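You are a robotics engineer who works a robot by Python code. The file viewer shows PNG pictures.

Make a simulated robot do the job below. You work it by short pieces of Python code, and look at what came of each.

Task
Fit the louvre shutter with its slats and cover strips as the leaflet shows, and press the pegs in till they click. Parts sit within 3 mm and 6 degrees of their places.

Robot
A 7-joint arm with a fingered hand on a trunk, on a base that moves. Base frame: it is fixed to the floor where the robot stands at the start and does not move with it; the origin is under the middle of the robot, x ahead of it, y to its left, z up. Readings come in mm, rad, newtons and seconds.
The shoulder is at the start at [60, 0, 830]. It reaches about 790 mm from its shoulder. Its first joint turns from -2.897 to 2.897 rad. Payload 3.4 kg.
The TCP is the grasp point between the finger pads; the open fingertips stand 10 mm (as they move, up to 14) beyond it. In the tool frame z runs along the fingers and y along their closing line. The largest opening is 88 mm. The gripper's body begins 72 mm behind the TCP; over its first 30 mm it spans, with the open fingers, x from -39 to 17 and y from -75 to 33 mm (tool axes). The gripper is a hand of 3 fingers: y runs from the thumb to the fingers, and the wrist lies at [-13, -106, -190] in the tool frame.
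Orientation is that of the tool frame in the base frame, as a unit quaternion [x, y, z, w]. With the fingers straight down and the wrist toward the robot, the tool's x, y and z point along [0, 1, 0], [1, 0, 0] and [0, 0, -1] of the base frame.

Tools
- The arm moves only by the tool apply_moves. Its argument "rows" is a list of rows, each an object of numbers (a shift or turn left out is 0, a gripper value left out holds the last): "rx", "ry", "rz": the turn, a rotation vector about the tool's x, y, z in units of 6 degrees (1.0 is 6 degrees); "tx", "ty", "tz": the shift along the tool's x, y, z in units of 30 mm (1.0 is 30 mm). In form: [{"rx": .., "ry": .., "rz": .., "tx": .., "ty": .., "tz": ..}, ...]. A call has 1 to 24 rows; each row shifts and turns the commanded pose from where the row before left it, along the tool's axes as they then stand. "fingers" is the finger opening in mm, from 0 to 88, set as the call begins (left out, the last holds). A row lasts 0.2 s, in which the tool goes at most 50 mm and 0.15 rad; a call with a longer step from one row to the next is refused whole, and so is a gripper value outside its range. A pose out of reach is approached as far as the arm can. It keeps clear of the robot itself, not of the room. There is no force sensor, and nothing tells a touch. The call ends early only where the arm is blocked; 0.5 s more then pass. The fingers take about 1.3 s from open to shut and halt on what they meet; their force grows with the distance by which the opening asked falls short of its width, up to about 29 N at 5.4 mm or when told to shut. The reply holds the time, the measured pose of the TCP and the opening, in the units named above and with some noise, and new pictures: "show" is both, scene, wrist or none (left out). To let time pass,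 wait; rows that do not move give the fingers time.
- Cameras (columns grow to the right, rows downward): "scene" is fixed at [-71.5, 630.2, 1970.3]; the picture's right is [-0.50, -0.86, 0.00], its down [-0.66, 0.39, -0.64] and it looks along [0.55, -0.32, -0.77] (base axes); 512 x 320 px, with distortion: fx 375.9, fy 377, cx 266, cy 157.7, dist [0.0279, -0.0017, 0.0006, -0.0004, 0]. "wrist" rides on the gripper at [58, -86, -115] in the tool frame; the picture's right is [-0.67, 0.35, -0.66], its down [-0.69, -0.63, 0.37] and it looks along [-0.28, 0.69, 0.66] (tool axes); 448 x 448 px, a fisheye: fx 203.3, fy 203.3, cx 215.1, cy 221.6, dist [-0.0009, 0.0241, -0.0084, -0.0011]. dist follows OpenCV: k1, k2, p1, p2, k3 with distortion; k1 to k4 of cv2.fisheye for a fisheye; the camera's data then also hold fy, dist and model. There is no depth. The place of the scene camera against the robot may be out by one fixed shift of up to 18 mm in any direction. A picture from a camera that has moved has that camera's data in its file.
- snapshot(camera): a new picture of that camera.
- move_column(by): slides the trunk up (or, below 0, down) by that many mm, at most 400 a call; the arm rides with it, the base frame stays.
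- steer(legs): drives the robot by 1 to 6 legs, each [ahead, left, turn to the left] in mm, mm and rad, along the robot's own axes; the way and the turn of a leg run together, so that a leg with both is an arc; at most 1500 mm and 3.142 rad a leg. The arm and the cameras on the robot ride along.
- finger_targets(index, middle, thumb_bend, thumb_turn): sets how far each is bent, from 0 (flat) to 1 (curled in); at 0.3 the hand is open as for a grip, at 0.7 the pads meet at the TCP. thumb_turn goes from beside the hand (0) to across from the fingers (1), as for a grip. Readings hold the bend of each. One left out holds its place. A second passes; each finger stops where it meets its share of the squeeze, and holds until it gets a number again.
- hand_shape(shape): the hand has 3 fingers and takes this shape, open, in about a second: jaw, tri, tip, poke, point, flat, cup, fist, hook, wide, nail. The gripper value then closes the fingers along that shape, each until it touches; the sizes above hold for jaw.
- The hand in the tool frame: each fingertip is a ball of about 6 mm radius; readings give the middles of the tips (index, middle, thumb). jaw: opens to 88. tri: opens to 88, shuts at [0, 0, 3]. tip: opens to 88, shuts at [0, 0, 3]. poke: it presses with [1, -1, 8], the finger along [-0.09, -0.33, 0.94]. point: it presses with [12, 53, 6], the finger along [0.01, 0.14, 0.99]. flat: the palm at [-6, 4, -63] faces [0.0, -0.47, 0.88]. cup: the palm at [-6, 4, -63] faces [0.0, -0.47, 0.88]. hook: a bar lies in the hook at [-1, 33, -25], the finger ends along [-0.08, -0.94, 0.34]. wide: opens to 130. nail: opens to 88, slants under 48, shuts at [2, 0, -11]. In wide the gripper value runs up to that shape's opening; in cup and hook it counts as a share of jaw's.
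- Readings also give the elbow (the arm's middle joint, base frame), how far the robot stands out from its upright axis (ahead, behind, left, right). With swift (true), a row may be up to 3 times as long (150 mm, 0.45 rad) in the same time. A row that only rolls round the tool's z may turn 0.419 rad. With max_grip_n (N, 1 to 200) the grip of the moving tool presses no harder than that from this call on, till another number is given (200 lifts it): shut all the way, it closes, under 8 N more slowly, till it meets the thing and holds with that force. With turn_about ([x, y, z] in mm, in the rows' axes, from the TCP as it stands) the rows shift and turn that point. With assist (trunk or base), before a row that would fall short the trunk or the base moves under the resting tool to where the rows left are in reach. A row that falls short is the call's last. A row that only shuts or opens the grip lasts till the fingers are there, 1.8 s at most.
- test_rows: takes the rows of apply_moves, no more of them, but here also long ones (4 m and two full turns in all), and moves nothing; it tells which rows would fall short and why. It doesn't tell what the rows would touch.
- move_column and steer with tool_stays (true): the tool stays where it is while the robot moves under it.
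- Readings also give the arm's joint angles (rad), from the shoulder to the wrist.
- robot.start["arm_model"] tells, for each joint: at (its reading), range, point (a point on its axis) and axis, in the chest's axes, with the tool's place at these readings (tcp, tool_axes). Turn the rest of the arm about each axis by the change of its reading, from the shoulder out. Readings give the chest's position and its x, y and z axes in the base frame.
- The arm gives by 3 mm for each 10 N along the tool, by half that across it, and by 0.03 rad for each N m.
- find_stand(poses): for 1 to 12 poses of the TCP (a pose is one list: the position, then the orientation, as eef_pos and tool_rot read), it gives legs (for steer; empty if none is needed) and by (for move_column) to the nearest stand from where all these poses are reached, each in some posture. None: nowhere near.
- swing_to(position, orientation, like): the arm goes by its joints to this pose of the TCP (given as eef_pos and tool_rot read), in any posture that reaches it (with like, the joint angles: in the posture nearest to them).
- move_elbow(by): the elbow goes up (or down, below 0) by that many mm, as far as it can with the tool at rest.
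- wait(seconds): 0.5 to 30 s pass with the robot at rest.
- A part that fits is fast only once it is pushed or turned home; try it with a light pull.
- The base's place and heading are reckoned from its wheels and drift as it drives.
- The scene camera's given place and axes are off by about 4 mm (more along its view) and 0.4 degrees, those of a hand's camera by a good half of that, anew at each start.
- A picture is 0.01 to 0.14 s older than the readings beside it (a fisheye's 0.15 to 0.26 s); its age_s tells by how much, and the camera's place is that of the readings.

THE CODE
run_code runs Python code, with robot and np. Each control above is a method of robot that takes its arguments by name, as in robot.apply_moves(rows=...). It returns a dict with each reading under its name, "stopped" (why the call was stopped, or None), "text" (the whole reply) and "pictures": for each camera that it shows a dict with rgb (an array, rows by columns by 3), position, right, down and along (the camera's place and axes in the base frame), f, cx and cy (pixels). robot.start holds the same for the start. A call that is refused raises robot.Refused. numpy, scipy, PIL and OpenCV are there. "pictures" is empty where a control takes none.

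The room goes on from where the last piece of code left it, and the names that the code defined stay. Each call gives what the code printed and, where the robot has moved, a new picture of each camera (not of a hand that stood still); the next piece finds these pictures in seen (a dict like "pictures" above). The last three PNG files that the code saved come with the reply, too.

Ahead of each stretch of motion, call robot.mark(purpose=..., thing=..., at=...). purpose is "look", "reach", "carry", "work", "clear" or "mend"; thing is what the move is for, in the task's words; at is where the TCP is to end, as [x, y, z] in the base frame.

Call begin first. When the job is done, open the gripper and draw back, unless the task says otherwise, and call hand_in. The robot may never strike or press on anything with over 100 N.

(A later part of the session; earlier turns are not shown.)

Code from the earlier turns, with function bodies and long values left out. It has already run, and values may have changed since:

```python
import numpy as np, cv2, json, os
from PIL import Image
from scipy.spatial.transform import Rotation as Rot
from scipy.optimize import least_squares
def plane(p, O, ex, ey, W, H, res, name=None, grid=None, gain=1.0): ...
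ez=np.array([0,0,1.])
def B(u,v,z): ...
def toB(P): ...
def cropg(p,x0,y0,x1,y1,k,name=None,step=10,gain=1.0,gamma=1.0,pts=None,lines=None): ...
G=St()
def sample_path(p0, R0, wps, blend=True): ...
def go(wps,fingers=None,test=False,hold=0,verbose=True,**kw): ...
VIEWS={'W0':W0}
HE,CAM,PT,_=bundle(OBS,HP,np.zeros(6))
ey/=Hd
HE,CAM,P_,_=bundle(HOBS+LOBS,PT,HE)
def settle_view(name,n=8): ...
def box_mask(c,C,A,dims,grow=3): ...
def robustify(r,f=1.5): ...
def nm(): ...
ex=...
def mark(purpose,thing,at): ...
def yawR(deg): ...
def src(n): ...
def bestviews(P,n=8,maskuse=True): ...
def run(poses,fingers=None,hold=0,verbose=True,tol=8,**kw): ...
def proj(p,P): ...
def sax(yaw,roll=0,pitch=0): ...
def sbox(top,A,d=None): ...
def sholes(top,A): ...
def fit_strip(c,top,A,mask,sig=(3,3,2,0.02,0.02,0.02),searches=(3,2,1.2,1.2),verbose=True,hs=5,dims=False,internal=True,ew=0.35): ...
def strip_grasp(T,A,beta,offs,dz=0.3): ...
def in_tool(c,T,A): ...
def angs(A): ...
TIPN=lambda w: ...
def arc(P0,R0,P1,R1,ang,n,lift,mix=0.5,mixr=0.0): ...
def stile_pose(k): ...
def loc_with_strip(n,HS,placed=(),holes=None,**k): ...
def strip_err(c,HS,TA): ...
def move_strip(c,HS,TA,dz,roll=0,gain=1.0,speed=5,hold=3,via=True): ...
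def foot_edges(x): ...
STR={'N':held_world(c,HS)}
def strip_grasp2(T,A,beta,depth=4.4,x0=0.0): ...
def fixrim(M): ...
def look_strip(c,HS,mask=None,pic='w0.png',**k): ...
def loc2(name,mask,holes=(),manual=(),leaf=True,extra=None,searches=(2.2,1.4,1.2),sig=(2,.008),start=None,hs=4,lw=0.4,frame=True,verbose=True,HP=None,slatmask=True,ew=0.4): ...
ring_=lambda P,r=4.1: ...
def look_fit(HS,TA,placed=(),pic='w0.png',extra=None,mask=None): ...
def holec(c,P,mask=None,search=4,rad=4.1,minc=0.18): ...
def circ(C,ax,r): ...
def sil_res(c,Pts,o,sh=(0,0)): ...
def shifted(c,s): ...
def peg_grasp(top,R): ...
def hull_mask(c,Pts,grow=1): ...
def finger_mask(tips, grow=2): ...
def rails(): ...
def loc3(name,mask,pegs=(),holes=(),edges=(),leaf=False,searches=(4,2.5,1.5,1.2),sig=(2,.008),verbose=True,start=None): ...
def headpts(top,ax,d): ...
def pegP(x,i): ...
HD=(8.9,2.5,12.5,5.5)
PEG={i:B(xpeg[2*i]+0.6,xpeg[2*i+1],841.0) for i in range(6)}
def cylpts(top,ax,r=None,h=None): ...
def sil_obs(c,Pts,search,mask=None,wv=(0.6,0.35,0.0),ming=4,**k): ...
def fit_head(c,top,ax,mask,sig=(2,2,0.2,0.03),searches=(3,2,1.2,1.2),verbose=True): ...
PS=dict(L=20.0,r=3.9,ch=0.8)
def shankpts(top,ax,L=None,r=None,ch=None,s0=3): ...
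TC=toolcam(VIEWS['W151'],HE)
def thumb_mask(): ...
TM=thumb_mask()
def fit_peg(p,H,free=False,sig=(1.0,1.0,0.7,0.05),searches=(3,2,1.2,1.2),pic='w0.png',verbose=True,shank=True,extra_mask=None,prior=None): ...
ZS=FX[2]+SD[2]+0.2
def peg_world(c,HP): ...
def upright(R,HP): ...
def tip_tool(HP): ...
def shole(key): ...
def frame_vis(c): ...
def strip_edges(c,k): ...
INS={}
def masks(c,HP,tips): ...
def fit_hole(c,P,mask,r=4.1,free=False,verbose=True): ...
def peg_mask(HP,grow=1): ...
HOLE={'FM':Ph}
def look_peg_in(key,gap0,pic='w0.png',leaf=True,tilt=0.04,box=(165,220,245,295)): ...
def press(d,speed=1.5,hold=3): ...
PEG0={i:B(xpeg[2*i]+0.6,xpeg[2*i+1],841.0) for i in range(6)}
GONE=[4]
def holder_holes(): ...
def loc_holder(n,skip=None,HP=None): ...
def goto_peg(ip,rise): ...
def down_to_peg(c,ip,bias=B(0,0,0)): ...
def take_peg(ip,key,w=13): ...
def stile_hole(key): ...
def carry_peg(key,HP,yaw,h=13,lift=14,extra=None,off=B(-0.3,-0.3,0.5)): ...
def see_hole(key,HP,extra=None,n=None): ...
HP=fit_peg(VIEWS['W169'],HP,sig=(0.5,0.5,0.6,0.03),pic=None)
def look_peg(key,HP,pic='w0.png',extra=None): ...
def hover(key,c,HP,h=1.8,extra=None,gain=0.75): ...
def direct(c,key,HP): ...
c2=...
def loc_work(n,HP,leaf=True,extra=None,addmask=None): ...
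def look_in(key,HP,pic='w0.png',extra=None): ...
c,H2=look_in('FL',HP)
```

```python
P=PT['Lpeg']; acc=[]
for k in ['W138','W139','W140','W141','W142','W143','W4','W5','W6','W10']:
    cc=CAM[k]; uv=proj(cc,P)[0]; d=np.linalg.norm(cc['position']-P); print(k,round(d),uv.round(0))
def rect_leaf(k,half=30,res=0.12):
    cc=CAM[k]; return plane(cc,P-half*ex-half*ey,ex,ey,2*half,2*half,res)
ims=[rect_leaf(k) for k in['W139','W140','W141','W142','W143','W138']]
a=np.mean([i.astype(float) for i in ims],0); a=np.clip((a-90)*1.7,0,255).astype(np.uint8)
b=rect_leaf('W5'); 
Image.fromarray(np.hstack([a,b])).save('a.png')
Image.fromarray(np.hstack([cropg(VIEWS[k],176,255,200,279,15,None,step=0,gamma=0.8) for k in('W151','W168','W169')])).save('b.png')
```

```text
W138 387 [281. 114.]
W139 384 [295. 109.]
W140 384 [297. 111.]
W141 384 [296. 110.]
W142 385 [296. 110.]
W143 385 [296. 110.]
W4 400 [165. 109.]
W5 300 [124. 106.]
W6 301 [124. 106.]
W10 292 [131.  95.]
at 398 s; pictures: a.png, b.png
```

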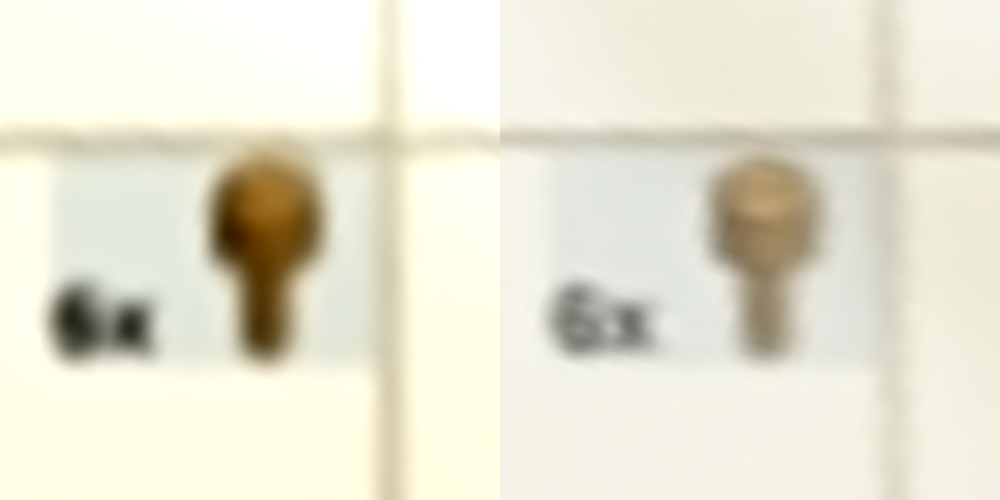

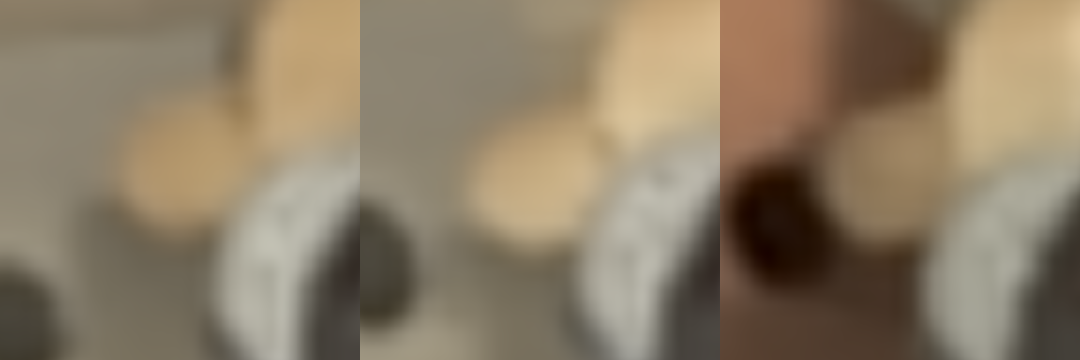

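```python
def over_head(key,c,topz,yaw,tgt=None):
    R=yawR(yaw); P=(stile_hole(key) if tgt is None else tgt).copy(); P[2]=topz
    Pp=P-R@np.array([-2.0,0.3,10.2]); off=c['tp2']-G.cp; off[2]=0; Rc=(R@c['tR2'].T)@G.cR
    run([(G.cp,G.cR)],fingers=24,hold=0,verbose=False)
    Q=Pp-off+ez*1.5
    go([(G.cp+ez*9+(Q-G.cp)*[0.4,0.4,0],G.cR,5),(Q,Rc,6)],verbose=False)
    r=run([(G.cp,G.cR)],fingers=0,hold=1); print(r['fingertips'])
def look_press(key,gap0,pic='w0.png',extra=None,strip=True):
    n=nm(); c=settle_view(n,12); t0=HOLE[key]+ez*(gap0+HD[2]); am=hull_mask(c,np.vstack([cylpts(t0+ez*3,ez),circ(HOLE[key],ez,9)]),2)
    cv2.fillPoly(am,[np.array([(190,250),(215,235),(240,250),(235,280),(195,278)])],1)
    c,m=loc_work(n,None,extra=extra,addmask=am); fm=finger_mask(G.last['fingertips'],grow=1); P0=0.5*(HOLE[key]+stile_hole(key))*[1,1,0]; best=None
    for g0 in (gap0,gap0-3,gap0+3):
        x=np.array([0,0,ZS+HD[2]+g0]); x0=x.copy(); sg=np.array([0.5,0.5,5])
        for se in(2.5,2,1.2,1.2):
            o=sil_obs(c,cylpts(P0+B(*x),ez),se,fm,wv=(0.5,1,-0.6),ming=3,step=1.2)
            if len(o)<5: break
            x=least_squares(lambda x:np.r_[robustify(sil_res(c,cylpts(P0+B(*x),ez),o)/0.35,1.5),(x-x0)/sg],x,x_scale=sg).x
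        else:
            sc=(abs(sil_res(c,cylpts(P0+B(*x),ez),o))<0.4).sum()
            if best is None or sc>best[0]: best=(sc,x)
    x=best[1]; top=P0+B(*x); print('model top z %.2f (home about 858.2 under the tips)'%x[2],'off stile hole',toB(top-stile_hole(key))[:2].round(2),'good',best[0],'in tool',(c['tR2'].T@(top-c['tp2'])).round(2),'force ~%.0f N'%((c['tp2'][2]-G.cp[2]-1.0)/0.3))
    if strip:
        T,A=fit_strip(c,*STR[key[0]],m,sig=(1,1,0.05,0.002,0.0003,0.01),verbose=False); print('strip holes off',toB(sholes(T,A)-sholes(*stile_pose(key[0])))[:,:2].round(2).tolist()); G.strip=(T,A)
    if pic:
        box=(165,225,235,290); k=540/70; a=cropg(c,*box,k,None,step=10,gamma=0.75); b=cropg(c,*box,k,None,step=10,gamma=0.75,lines=[(cylpts(top,ez)[a_:a_+48],(255,0,0)) for a_ in(0,48,96)])
        Image.fromarray(np.hstack([a,b])).save(pic)
    return c,top
over_head('FL',c,874.4,-5,tgt=0.5*(HOLE['FL']+stile_hole('FL')))
r=press(B(0,0,-11),speed=2.2)
c,top=look_press('FL',11)
```

```text
t=402.5 pos=[827.3  37.5 886.7] B=[ 769.2 -306.9  886.7] w=0.0 q=[-0.887, 0.6, -0.227, 1.208, -0.159, 0.752, 0.483] elbow=[486.4, -216.4, 1112.1] stop=None err [-1.  -0.3  0.6] [-0.007  0.003 -0.005]
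[[5.5, -2.1, 3.0], [-10.2, 0.0, 0.9], [-2.4, 0.7, -1.4]]
t=404.2 pos=[827.5  36.2 876.5] B=[ 768.8 -308.2  876.5] w=0.0 q=[-0.887, 0.604, -0.227, 1.232, -0.162, 0.723, 0.489] elbow=[485.9, -214.4, 1111.9] stop=None err [-1.4 -1.5  1.4] [-0.006  0.001 -0.005]
[[4.8, -3.0, 2.0], [-8.8, -0.6, 2.1], [-0.6, 1.0, -0.7]]
W173 edges 76 good 62 d [-0.65  1.31  1.8 ] [-0.6  1.1 -0.2] tcp [ 768.97 -307.05  878.69] tcp-cmd [-1.24 -0.38  3.59]
model top z 869.68 (home about 858.2 under the tips) off stile hole [-0.17 -0.27] good 30 in tool [-1.89  0.18  9.01] force ~9 N
strip holes off [[1.03, 0.05], [-0.57, 0.05], [-2.16, 0.06]]
at 404 s; pictures: scene, wrist, w0.png
```

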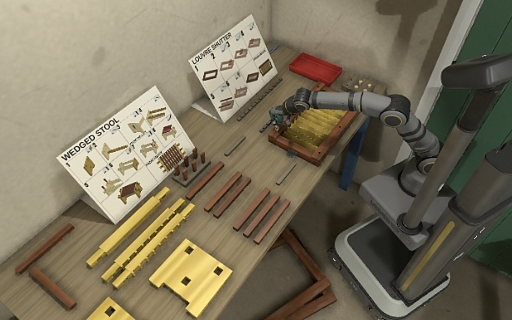

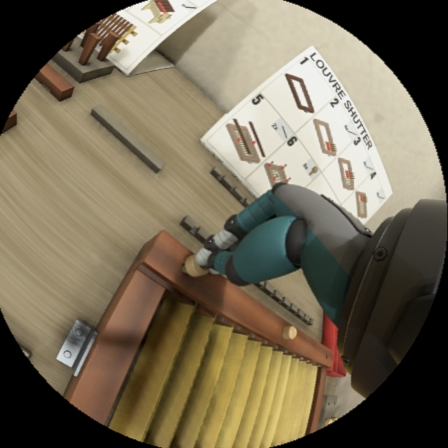

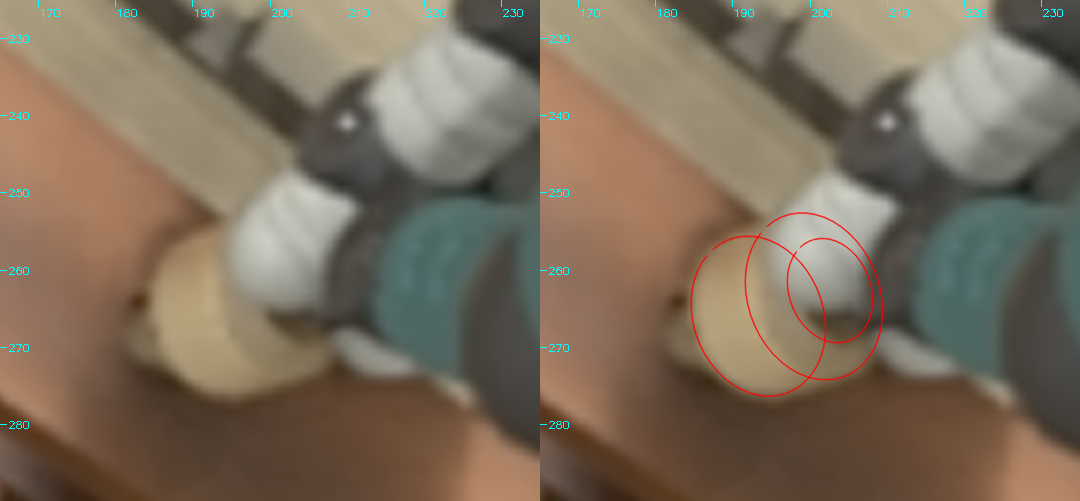

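```python
r=press(B(0,0,-4),speed=1.4)
c,top=look_press('FL',10)
```

```text
t=405.5 pos=[827.   36.  874.5] B=[ 768.3 -308.2  874.5] w=0.0 q=[-0.89, 0.606, -0.229, 1.244, -0.164, 0.712, 0.494] elbow=[482.6, -215.3, 1111.9] stop=None err [-1.9 -1.5  3.4] [-0.006  0.001 -0.001]
[[4.8, -3.0, 2.0], [-8.8, -0.6, 2.1], [-0.6, 1.0, -0.7]]
W174 edges 64 good 58 d [-0.67  0.76  0.35] [-0.8  0.1 -3.3] tcp [ 768.35 -306.39  874.22] tcp-cmd [-1.86  0.28  3.12]
model top z 864.31 (home about 858.2 under the tips) off stile hole [-0.19 -0.16] good 31 in tool [-2.38  0.82  9.91] force ~7 N
strip holes off [[0.69, 0.26], [-0.56, 0.27], [-1.82, 0.27]]
at 406 s; pictures: scene, wrist, w0.png
```

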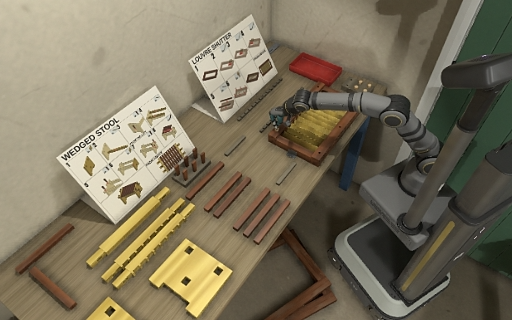

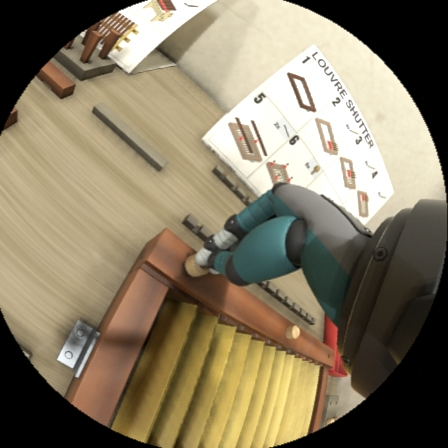

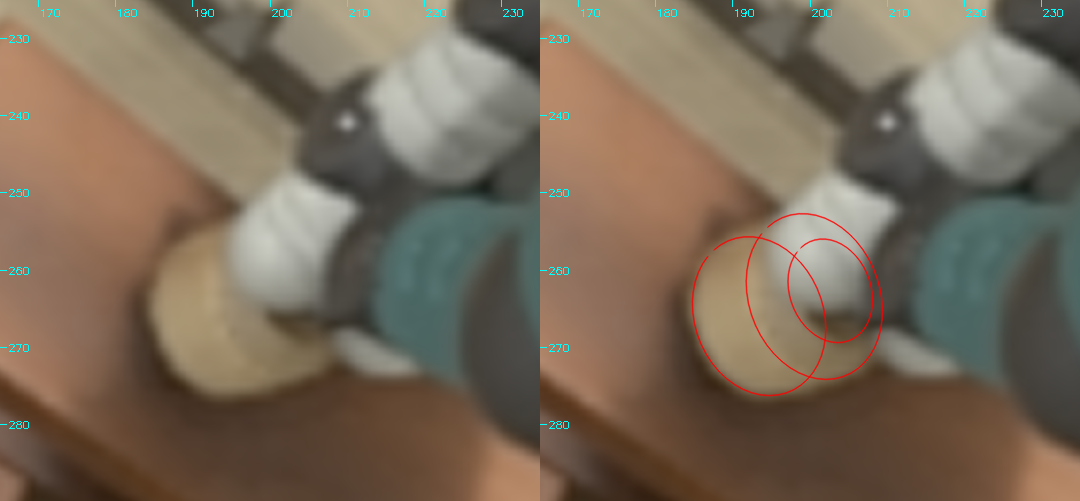

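```python
r=press(B(0.8,0,854.3-G.cp[2]),speed=2.4)
c,top=look_press('FL',1)
```

```text
t=407.8 pos=[828.6  38.  865.2] B=[ 770.6 -307.   865.2] w=0.0 q=[-0.894, 0.614, -0.232, 1.262, -0.168, 0.677, 0.506] elbow=[484.1, -213.0, 1109.4] stop=None err [-0.4 -0.4 10.9] [-0.001 -0.008 -0.004]
[[4.9, -2.7, 0.9], [-8.6, 0.4, 1.1], [-0.6, 1.0, -0.7]]
W175 edges 49 good 45 d [-1.19  1.18  0.93] [-1.5 -0.  -1.9] tcp [ 769.18 -306.22  865.81] tcp-cmd [-1.82  0.45 11.51]
model top z 856.63 (home about 858.2 under the tips) off stile hole [ 0.18 -0.3 ] good 30 in tool [-2.77  0.3   9.17] force ~35 N
strip holes off [[0.41, 0.32], [-0.75, 0.33], [-1.91, 0.33]]
at 408 s; pictures: scene, wrist, w0.png
```

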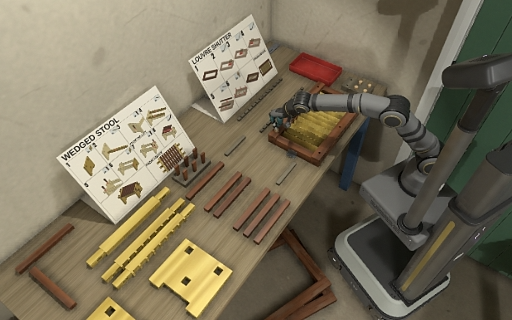

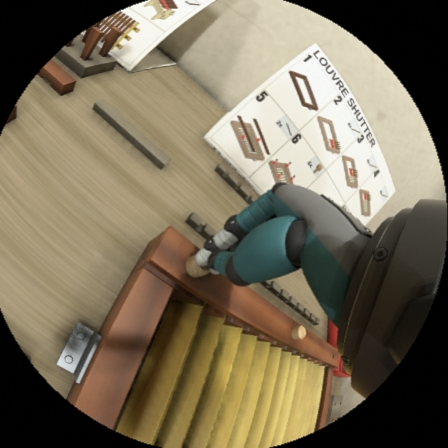

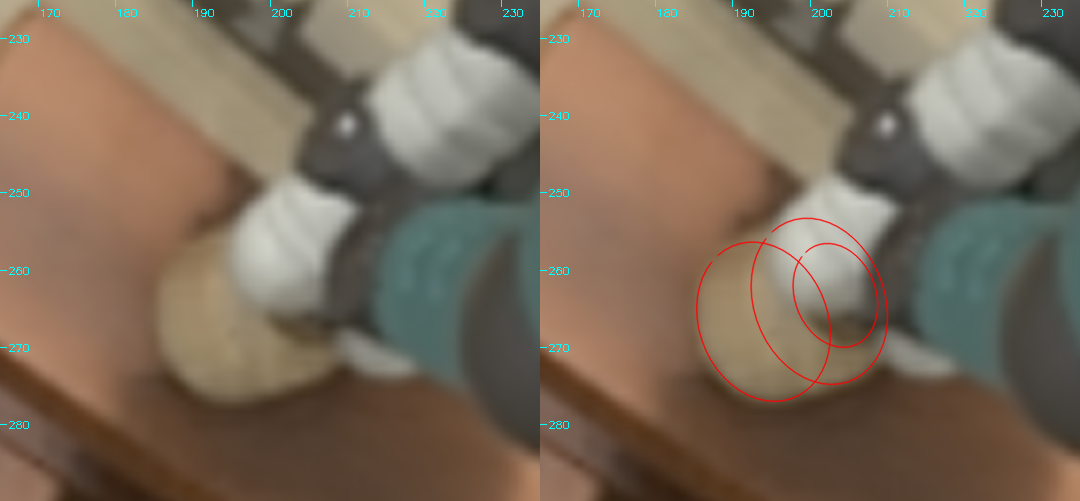

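```python
def pull_check(key,c,yaw,extra=None):
    off=c['tp2']-G.cp; off=B(*(toB(off)[:2]*0.5),0.8)
    Pq=0.5*(HOLE[key]+stile_hole(key))*[1,1,0]+ez*858.9-yawR(yaw)@np.array([-1.9,0.6,-3.6])-off
    run(sample_path(G.cp,G.cR,[(Pq*[1,1,0]+ez*868.5,G.cR,6)]),tol=25,verbose=False)
    run([(G.cp,G.cR)],fingers=25,hold=0,verbose=False)
    go([(Pq,G.cR,5)],hold=1)
    r=run([(G.cp,G.cR)],fingers=12.5,hold=0); print(r['fingertips'])
    r=run(sample_path(G.cp,G.cR,[(G.cp+ez*6,G.cR,2.5),(G.cp+ez*20,G.cR,7)]),hold=3)
    n=nm(); settle_view(n,12); t0=Pq*0+0.5*(HOLE[key]+stile_hole(key))*[1,1,0]+ez*858.9; INS[key]=t0
    c,m=loc_work(n,None,extra=extra)
    t_,a_=fit_head(c,t0,ez,finger_mask(r['fingertips'],grow=1),sig=(0.4,0.4,3,0.005)); print('top',toB(t_).round(2)); INS[key]=t_
    T,A=fit_strip(c,*STR[key[0]],m,sig=(1,1,0.05,0.002,0.0003,0.01),verbose=False); print('strip holes off',toB(sholes(T,A)-sholes(*stile_pose(key[0])))[:,:2].round(2).tolist()); STR[key[0]]=(T,A)
    box=(160,230,230,295); k=540/70; a=cropg(c,*box,k,None,step=10,gamma=0.75); b=cropg(c,*box,k,None,step=10,gamma=0.75,lines=[cylpts(t_,ez)[a_:a_+48] for a_ in(0,48)]+[(circ(t_*[1,1,0]+ez*ZS,ez,8.9),(255,0,0))])
    Image.fromarray(np.hstack([a,b])).save('w0.png')
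    return c
c=pull_check('FL',c,-5)
```

```text
t=411.2 pos=[825.6  35.8 855.1] B=[ 766.9 -307.8  855.1] w=24.7 q=[-0.897, 0.62, -0.234, 1.283, -0.173, 0.661, 0.513] elbow=[487.9, -209.5, 1111.6] stop=None err [-3.  -1.   0.6] [-0.006  0.006 -0.004]
t=412.4 pos=[825.6  35.7 855. ] B=[ 766.9 -307.9  855. ] w=14.3 q=[-0.895, 0.618, -0.232, 1.285, -0.173, 0.661, 0.513] elbow=[485.3, -211.5, 1112.7] stop=None err [-3.1 -1.1  0.5] [-0.006  0.006 -0.004]
[[6.7, 10.9, 2.8], [-10.0, 12.2, 3.4], [1.5, -11.2, 1.4]]
t=414.1 pos=[827.   36.8 875.6] B=[ 768.6 -307.5  875.6] w=12.3 q=[-0.885, 0.606, -0.225, 1.239, -0.166, 0.717, 0.492] elbow=[483.4, -214.7, 1112.2] stop=None err [-1.3 -0.6  1.1] [-0.006  0.006 -0.004]
W176 edges 71 good 58 d [-0.32 -0.47 -0.01] [-0.6  0.  -1.1] tcp [ 768.81 -307.59  875.23] tcp-cmd [-1.16 -0.78  0.73]
head moved [-0.652  0.129 -0.387  0.001  0.001] n 38 med 0.24
top [ 768.84 -308.4   858.51]
strip holes off [[0.49, 0.45], [-0.72, 0.46], [-1.93, 0.46]]
at 414 s; pictures: scene, wrist, w0.png
```

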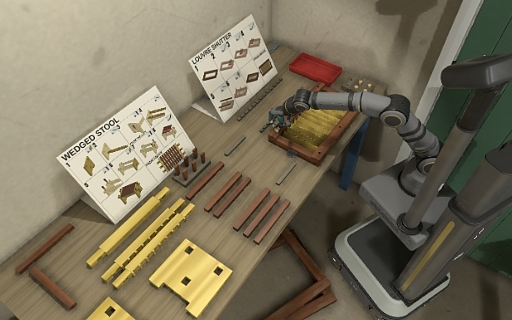

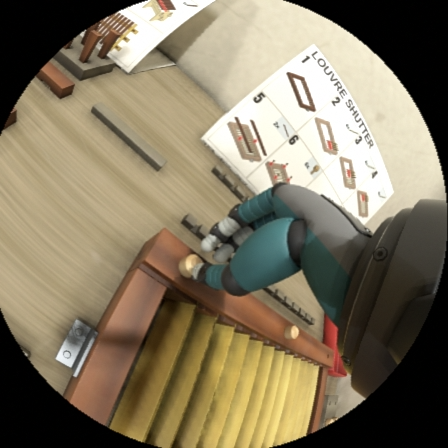

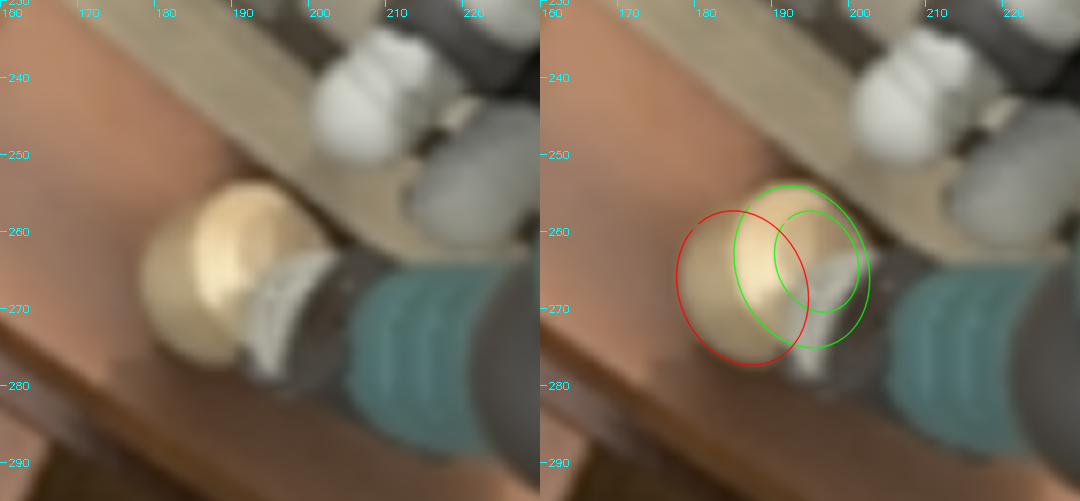

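```python
ip=3; c=goto_peg(ip,0)
```

```text
t=418.9 pos=[ 901.2 -470.   858.1] B=[ 627.3 -799.8  858.1] w=26.0 q=[-0.101, 0.452, -0.449, 1.567, 0.25, 0.522, -0.065] elbow=[507.1, -347.1, 1138.0] stop=None err [-0.5 -1.4  2.1] [-0.004 -0.003  0.002]
loc W177 edges 29 0.63 sil 127 0.29 pts 2 0.36 d [-0.39  0.66  2.21] [-3.8  4.  -7.4] sd [0.1  0.12 0.15]
head moved [-0.203 -0.382 -0.001  0.001  0.001] n 42 med 0.25
peg top in tool [-1.43  1.68 19.48]
at 419 s; pictures: scene, wrist, w0.png
```

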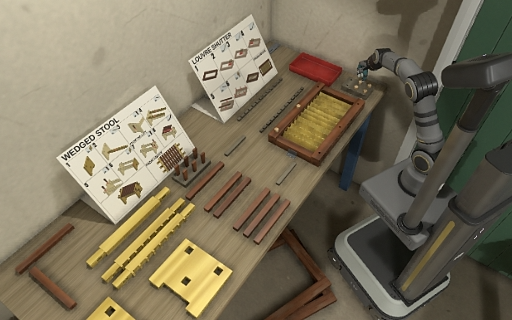

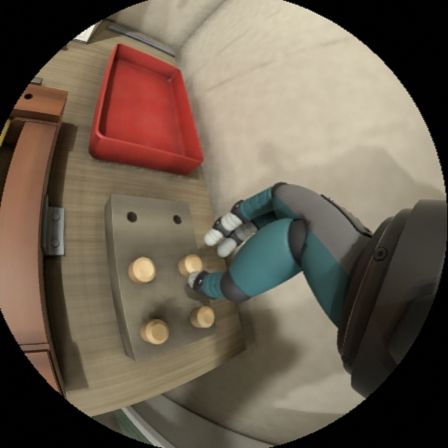

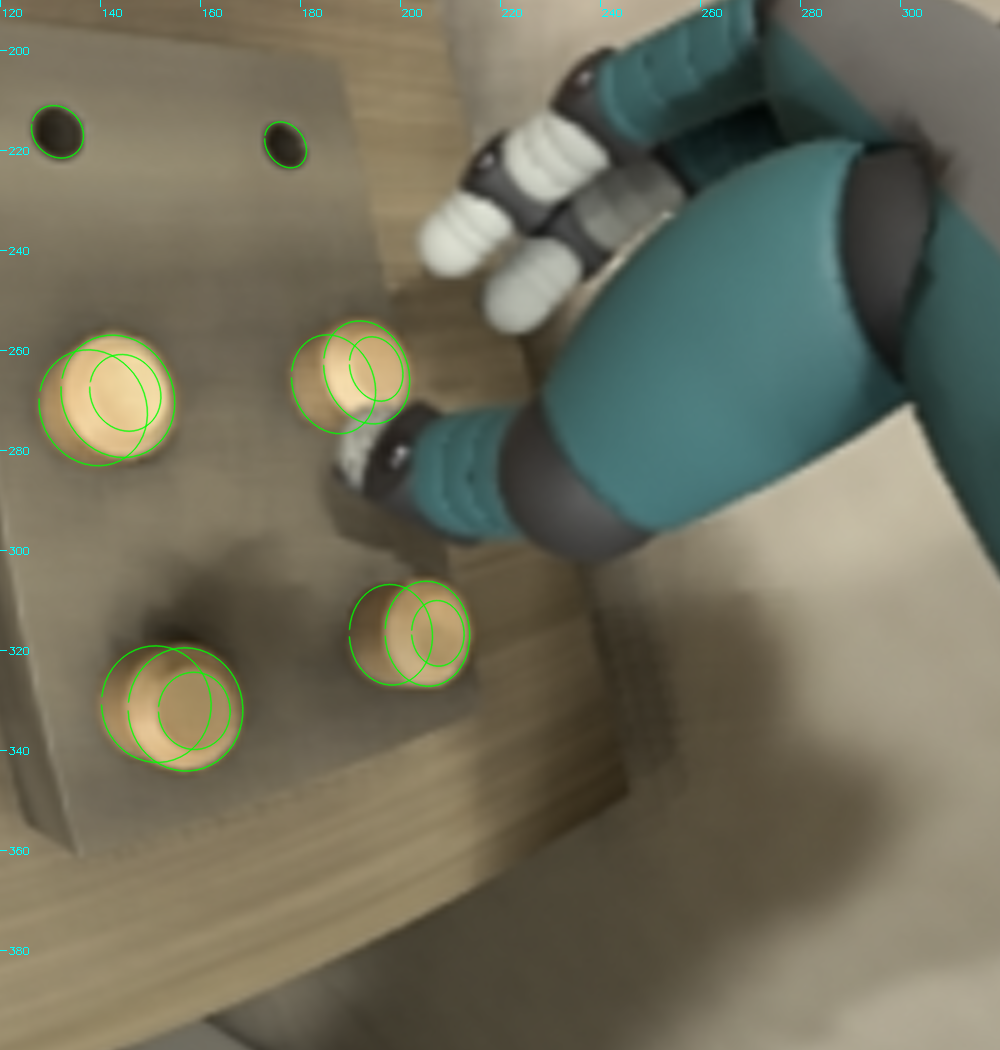

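```python
c,t=down_to_peg(c,ip,bias=B(0,0,0.8))
```

```text
move [  0.58  -0.58 -21.57]
t=420.3 pos=[ 902.  -469.9  835.9] B=[ 628.  -800.   835.9] w=26.0 q=[-0.086, 0.482, -0.428, 1.597, 0.269, 0.461, -0.079] elbow=[518.9, -349.1, 1131.7] stop=None err [-0.3 -1.1  1.5] [-0.004 -0.003  0.002]
loc W178 edges 25 0.33 sil 131 0.26 pts 2 0.29 d [-0.01  1.26  2.  ] [-8.6  1.7 -6.5] sd [0.05 0.07 0.15]
head moved [-0.03  -0.356  0.     0.003  0.002] n 29 med 0.2
peg top in tool [-2.5   1.48 -3.23] [[5.1, 19.1, 4.2], [-9.8, 18.9, 2.3], [-0.3, -19.6, 1.8]]
at 420 s; pictures: scene, wrist, w0.png
```

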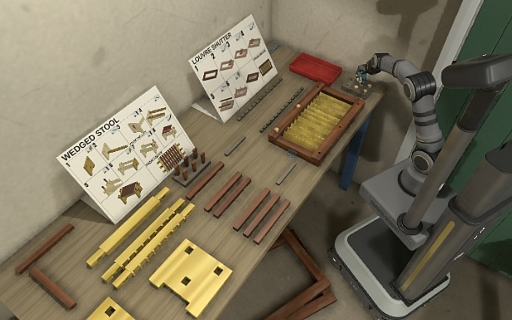

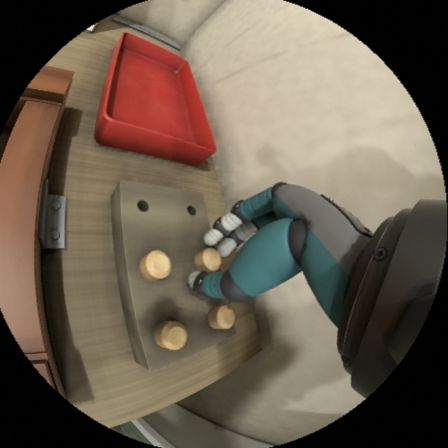

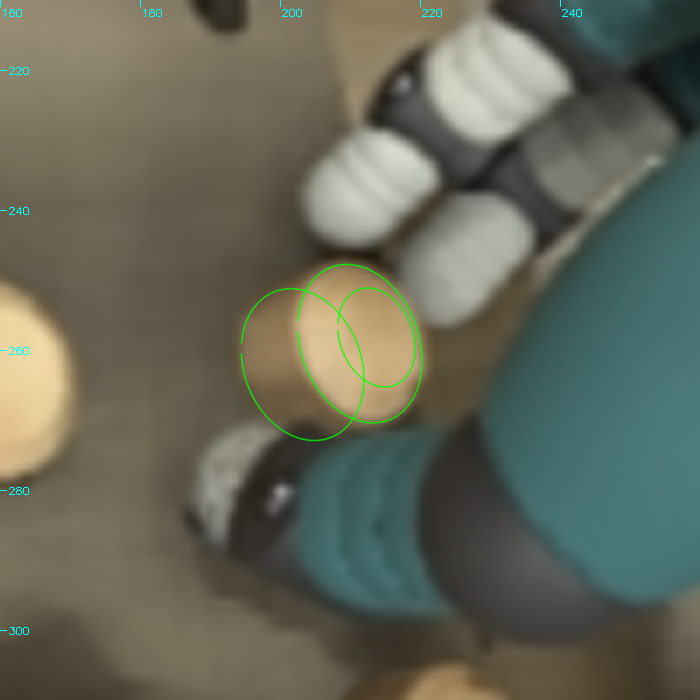

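```python
c,HP=take_peg(ip,'FR',w=13.3)
```

```text
t=421.9 pos=[ 902.6 -467.2  837.2] B=[ 629.7 -797.8  837.2] w=11.1 q=[-0.087, 0.483, -0.424, 1.592, 0.271, 0.464, -0.079] elbow=[518.9, -349.1, 1131.7] stop=None err [1.3 1.1 2.8] [-0.001 -0.004  0.006]
[[5.6, 4.9, 0.5], [-8.6, 13.8, 3.4], [4.5, -5.9, 0.4]]
t=424.3 pos=[ 899.2 -462.5  886.8] B=[ 628.5 -792.1  886.8] w=14.5 q=[-0.136, 0.412, -0.473, 1.527, 0.204, 0.6, -0.016] elbow=[504.3, -342.2, 1145.3] stop=None err [-1.8 -1.2  0.4] [-0.002 -0.002  0.004]
[[4.6, 12.1, 3.0], [-8.6, 13.8, 3.4], [-0.6, -13.1, 1.8]]
W179
peg top [-1.94 -2.43 -2.51] ax [-0.056  0.042 -0.998] tip [-0.05 -3.87 31.11] L,r 21.2 3.7 n 7 11 med 0.32 0.16
at 424 s; pictures: scene, wrist, w0.png
```

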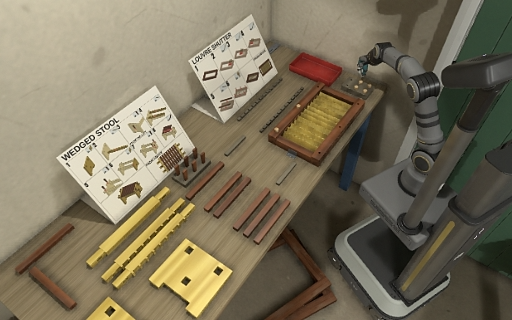

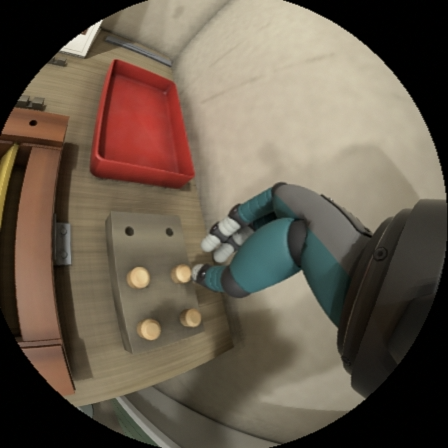

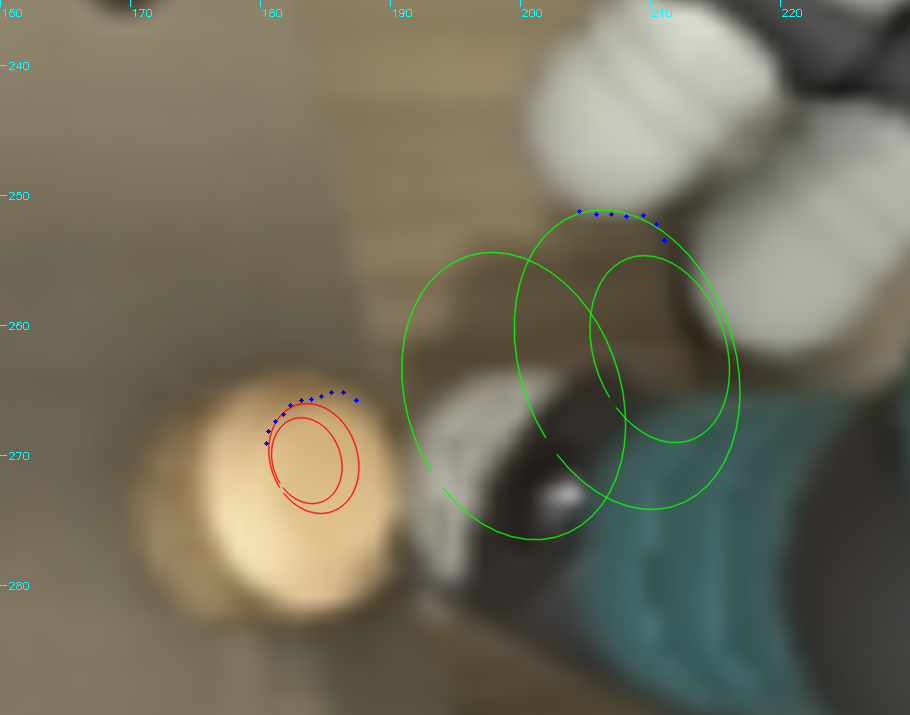

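```python
GONE.remove(3); PEG[3]=PEG0[3].copy()
c,mk=loc_holder('W179',skip=3); top,ax=fit_head(c,PEG[3],ez,mk,sig=(2,2,0.05,0.02)); PEG[3]=top
PC=np.array([-0.6,0.7,-3.3])
c78=CAM['W178']; cp78=G.cp-B(2,8,52); off=c78['tp2']-cp78
t78=PEG0[3]+B(-0.23,-0.74,0)   # where the peg stood, as seen from there
Pg=cp78+(top-t78)*[1,1,0]+c78['tR2']@(np.array([-2.2,1.1,0])-PC*[1,1,0])+ez*0.5
print(toB(Pg-cp78))
mark('mend','peg',Pg)
r=go([(Pg+ez*20,G.cR,10),(Pg+ez*8,G.cR,6),(Pg,G.cR,4)],fingers=25,hold=3)
n=nm(); c=settle_view(n); c,mk=loc_holder(n); top,ax=fit_head(c,PEG[ip],ez,mk,sig=(1,1,0.05,0.01))
t=c['tR2'].T@(top-c['tp2']); print('peg top in tool',t.round(2),r['fingertips'])
cropg(c,160,210,260,310,7,'w0.png',step=20,lines=[cylpts(top,ez)[a:a+48] for a in(0,48,96)])
```

```text
loc W179 edges 48 0.39 sil 89 0.22 pts 2 0.10 d [-0.53  1.39  1.93] [-12.4  -1.2  -5.2] sd [0.2  0.23 0.19]
head moved [-1.039 -1.317 -0.004  0.004  0.006] n 35 med 0.21
[-1.66303785 -1.98739045  0.51667302]
t=426.6 pos=[ 900.4 -473.4  836. ] B=[ 625.1 -802.5  836. ] w=26.0 q=[-0.07, 0.478, -0.415, 1.6, 0.267, 0.461, -0.086] elbow=[515.5, -350.9, 1134.3] stop=None err [-1.6 -1.6  1.1] [-0.002 -0.002  0.004]
loc W180 edges 28 0.17 sil 132 0.26 pts 2 0.09 d [-1.05  0.96  2.19] [-15.5  -0.8  -5.2] sd [0.05 0.06 0.14]
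head moved [-0.08   0.145 -0.003  0.     0.001] n 37 med 0.2
peg top in tool [ 0.16  1.41 -3.11] [[5.1, 17.7, 3.6], [-9.5, 18.3, 3.4], [-0.1, -19.7, 1.5]]
at 427 s; pictures: scene, wrist, w0.png
```

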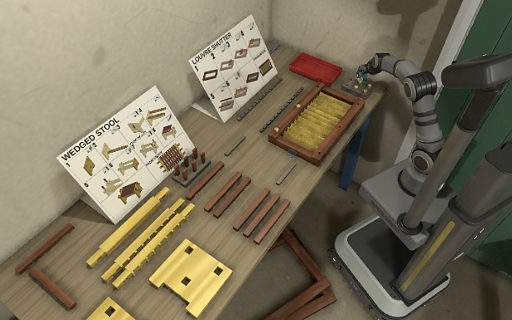

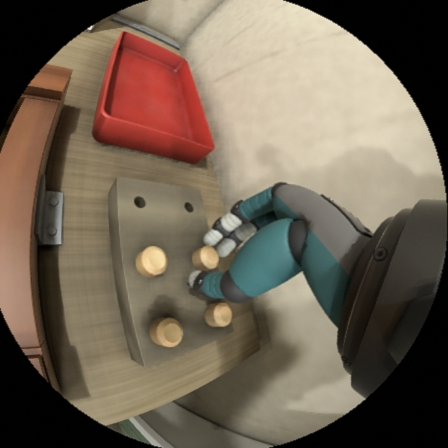

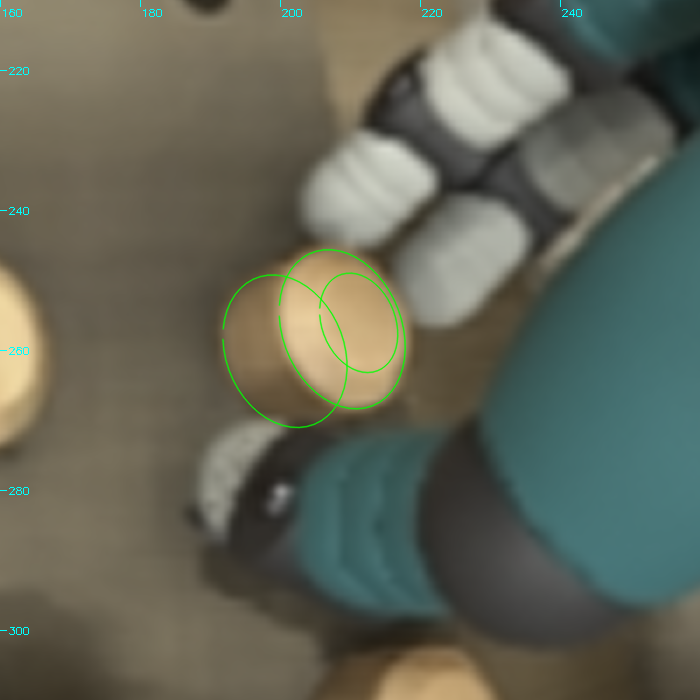

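```python
def close_peg(w=14):
    r=run([(G.cp,G.cR)],fingers=w,hold=1); t=np.array(r['fingertips']); print(t.tolist())
    ok=abs(t[0,1]-t[1,1])<3.6 and t[2,1]<-10 and min(t[0,1],t[1,1])>9.3; print('grip ok',ok); return ok
def lift_peg(ip,key):
    mark('carry','peg',shole(key)+ez*22)
    r=go([(G.cp+ez*8,G.cR,4),(G.cp+ez*30,G.cR,7),(G.cp+B(2,8,52),G.cR,11)],hold=3); print(r['fingertips'])
    n=nm(); c=settle_view(n,12); print(n)
    HP=fit_peg(VIEWS[n],(np.array([-1.6,0.0,-2.8]),np.array([0,0,-1.])),sig=(0.8,0.8,0.5,0.03),pic='w0.png')
    GONE.append(ip); PEG.pop(ip)
    return c,HP
if close_peg(14): c,HP=lift_peg(ip,'FR')
```

```text
t=428.2 pos=[ 900.6 -473.3  836. ] B=[ 625.4 -802.5  836. ] w=15.6 q=[-0.07, 0.478, -0.415, 1.6, 0.267, 0.461, -0.086] elbow=[515.5, -350.9, 1134.3] stop=None err [-1.3 -1.6  1.1] [-0.002 -0.002  0.004]
[[5.0, 11.8, 3.3], [-8.8, 11.9, 1.7], [0.8, -11.6, 2.2]]
grip ok True
t=431.0 pos=[ 899.3 -464.2  887.5] B=[ 627.9 -793.7  887.5] w=13.8 q=[-0.122, 0.414, -0.463, 1.525, 0.201, 0.599, -0.017] elbow=[503.8, -347.3, 1143.2] stop=None err [-0.8 -0.8  0.6] [-0.002 -0.002  0.004]
[[5.0, 11.8, 3.3], [-9.5, 10.3, 2.3], [0.5, -13.7, 1.7]]
W181
peg top [-1.53 -0.39 -3.21] ax [-0.06  -0.03  -0.998] tip [ 0.48  0.63 30.41] L,r 21.2 3.7 n 35 27 med 0.2 0.1
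at 431 s; pictures: scene, wrist, w0.png
```

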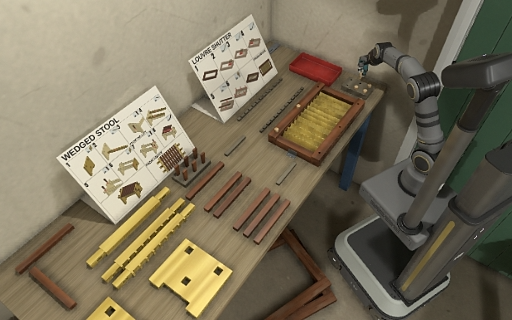

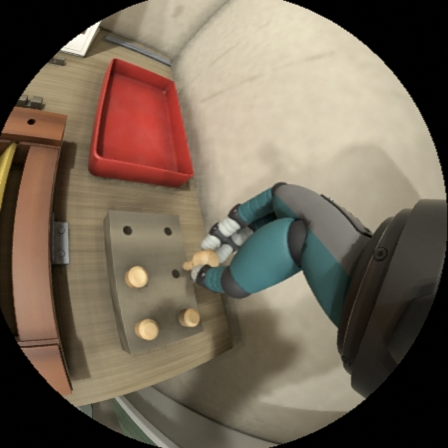

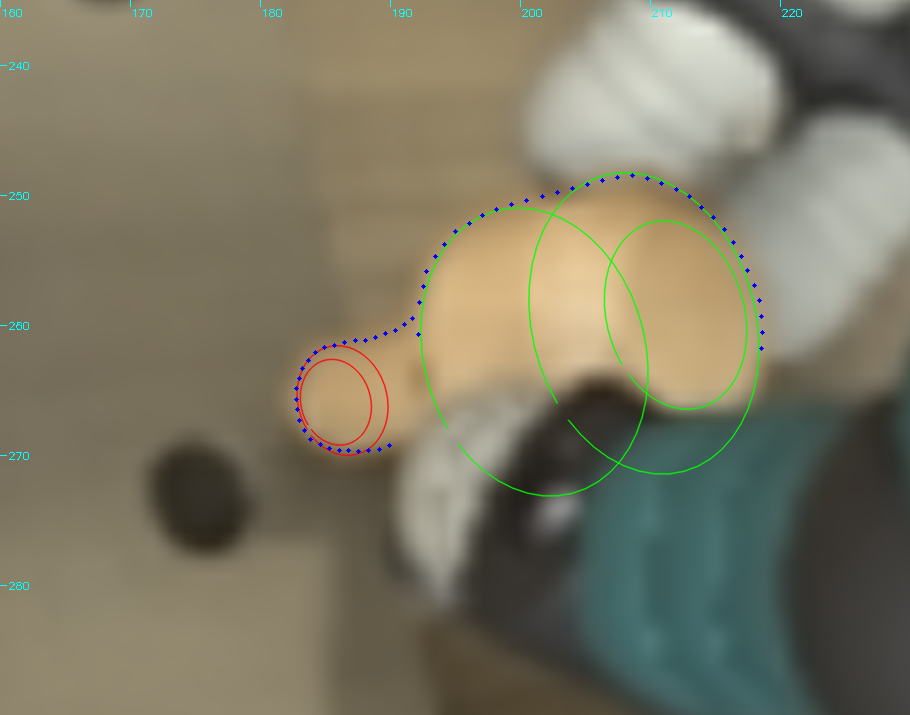

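```python
c,HP=carry_peg('FR',HP,-5,h=15,lift=10)
```

```text
7 every row is in reach
fingertips at the last pose, as now bent (base frame): [[969.0, -275.0, 886.0], [973.0, -289.0, 887.0], [946.0, -289.0, 888.0]]
t=433.6 pos=[ 965.3 -272.   890.2] B=[ 767.3 -645.8  890.2] w=13.9 q=[-0.141, 0.651, -0.138, 1.096, 0.271, 0.803, -0.431] elbow=[553.3, -323.9, 1103.3] stop=None err [-0.6  0.8  0.9] [-0.005  0.003  0.001]
W182 edges 52 good 44 d [-0.67 -0.42  0.19] [-2. -2. -0.] tcp [ 766.19 -646.34  890.72] tcp-cmd [-1.79  0.27  1.38]
peg top [-1.9   0.56 -3.27] ax [-0.061  0.017 -0.998] tip [ 0.16 -0.01 30.36] L,r 21.2 3.7 n 35 24 med 0.11 0.1
strip holes off [[0.39, 0.12, -0.4], [-0.52, 0.12, 0.15], [-1.43, 0.13, 0.7]]
hole [ 767.97 -648.42  844.45] r 4.10 n 35 sd [0.08 0.08]
strip hole - stile hole [-1.23  0.27  0.  ]
tip-hole [-2.19  0.57 15.89] ax [0.    0.006 1.   ]
at 434 s; pictures: scene, wrist, w1.png, w0.png
```

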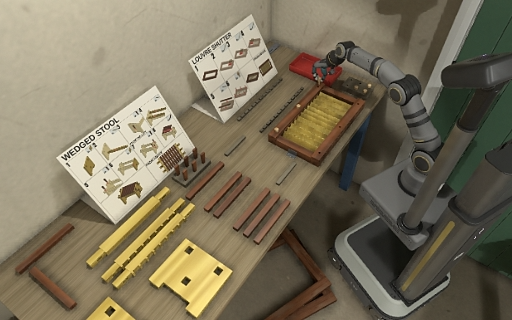

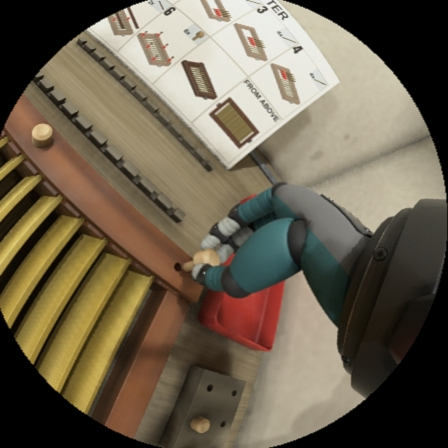

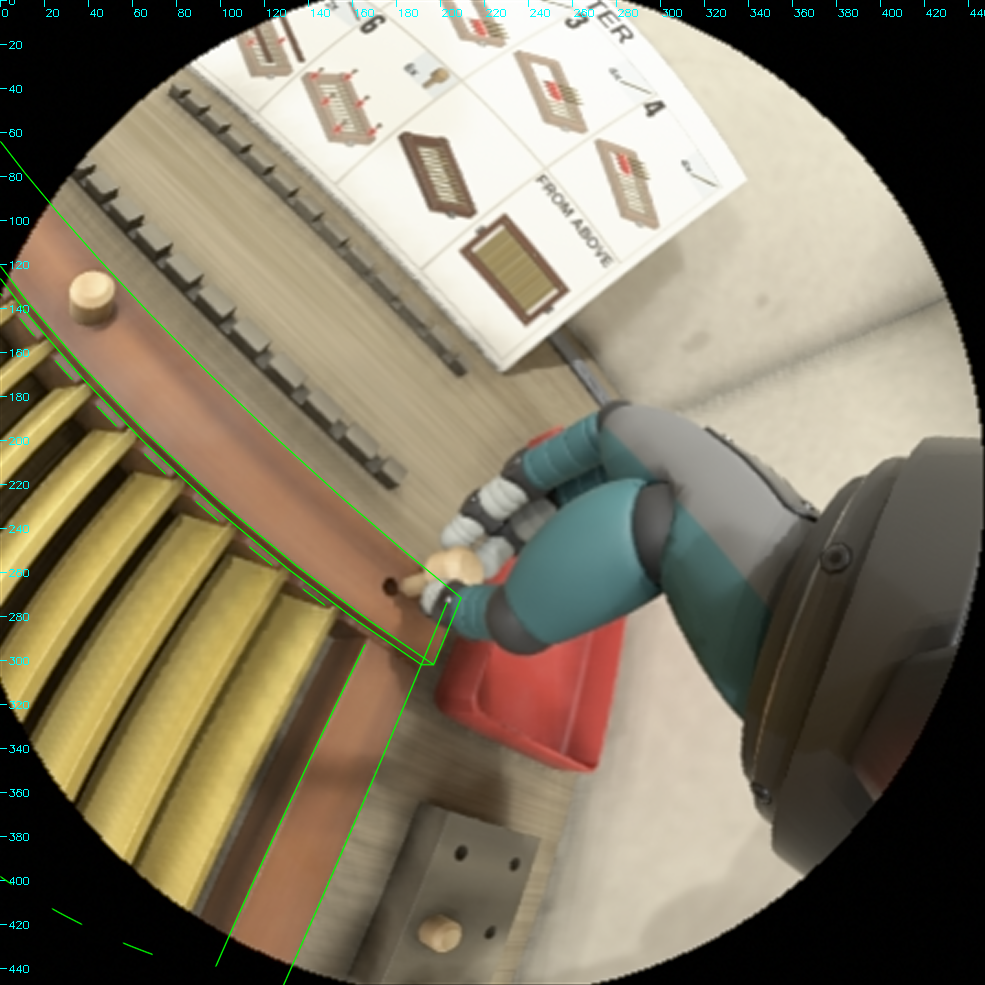

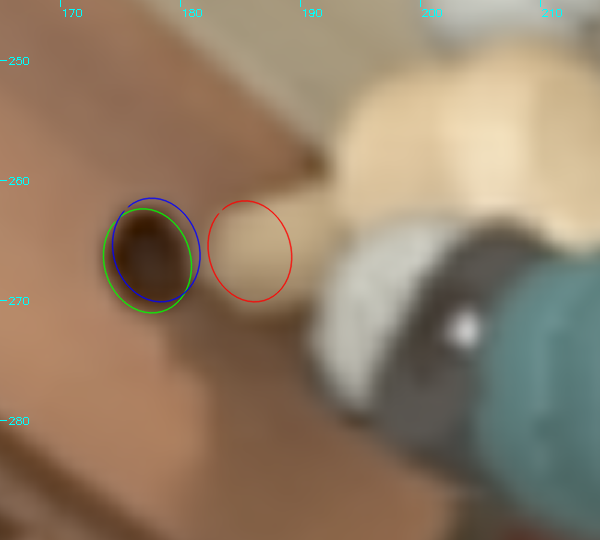

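```python
HP=fit_peg(VIEWS['W182'],HP,sig=(0.6,0.6,0.5,0.04),pic=None)
def hover(key,c,HP,h=2.0,extra=None,gain=0.75):
    top,ax,tip=peg_world(c,HP); Rf=Rot.from_rotvec(np.cross(ax,ez)*0.9).as_matrix()
    tipn=c['tp2']+Rf@c['tR2']@tip_tool(HP); d=HOLE[key]+ez*h-tip; d[:2]*=gain; d=d+(tip-tipn); print('move',toB(d).round(2),toB(np.cross(ax,ez)).round(3))
    r=go([(G.cp+d+ez*4,Rf@G.cR,4),(G.cp+d,Rf@G.cR,2)],hold=3)
    c,e=look_peg(key,HP,extra=extra); return c,direct(c,key,HP)
c,e=hover('FR',c,HP,h=2.4)
```

```text
peg top [-1.55 -0.11 -4.25] ax [-0.064  0.017 -0.998] tip [ 0.6  -0.68 29.37] L,r 21.2 3.7 n 35 25 med 0.12 0.1
move [  1.35  -0.6  -14.51] [-0.002 -0.047  0.   ]
t=435.4 pos=[ 967.2 -273.8  876. ] B=[ 768.3 -648.2  876. ] w=13.1 q=[-0.126, 0.637, -0.113, 1.182, 0.298, 0.698, -0.471] elbow=[548.3, -326.8, 1104.6] stop=None err [-1.  -1.   1.2] [-0.005  0.004  0.   ]
W183 edges 47 good 45 d [-1.03  0.    0.17] [-2.1 -0.7 -1.3] tcp [ 767.97 -648.08  875.88] tcp-cmd [-1.36 -0.86  1.05]
peg top [-1.93 -1.11 -3.12] ax [-0.068 -0.052 -0.996] tip [ 0.37  0.64 30.46] L,r 21.2 3.7 n 35 25 med 0.1 0.1
tip-hole [-0.52 -0.94  2.07] refit [ 0.78 -1.36  1.02] ax [0.008 0.001 1.   ]
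hole [ 767.95 -648.46  844.45] r 4.10 n 22 sd [0.09 0.09]
direct tip-hole [-0.5  -0.89  2.07]
at 435 s; pictures: scene, wrist, w0.png, w1.png
```

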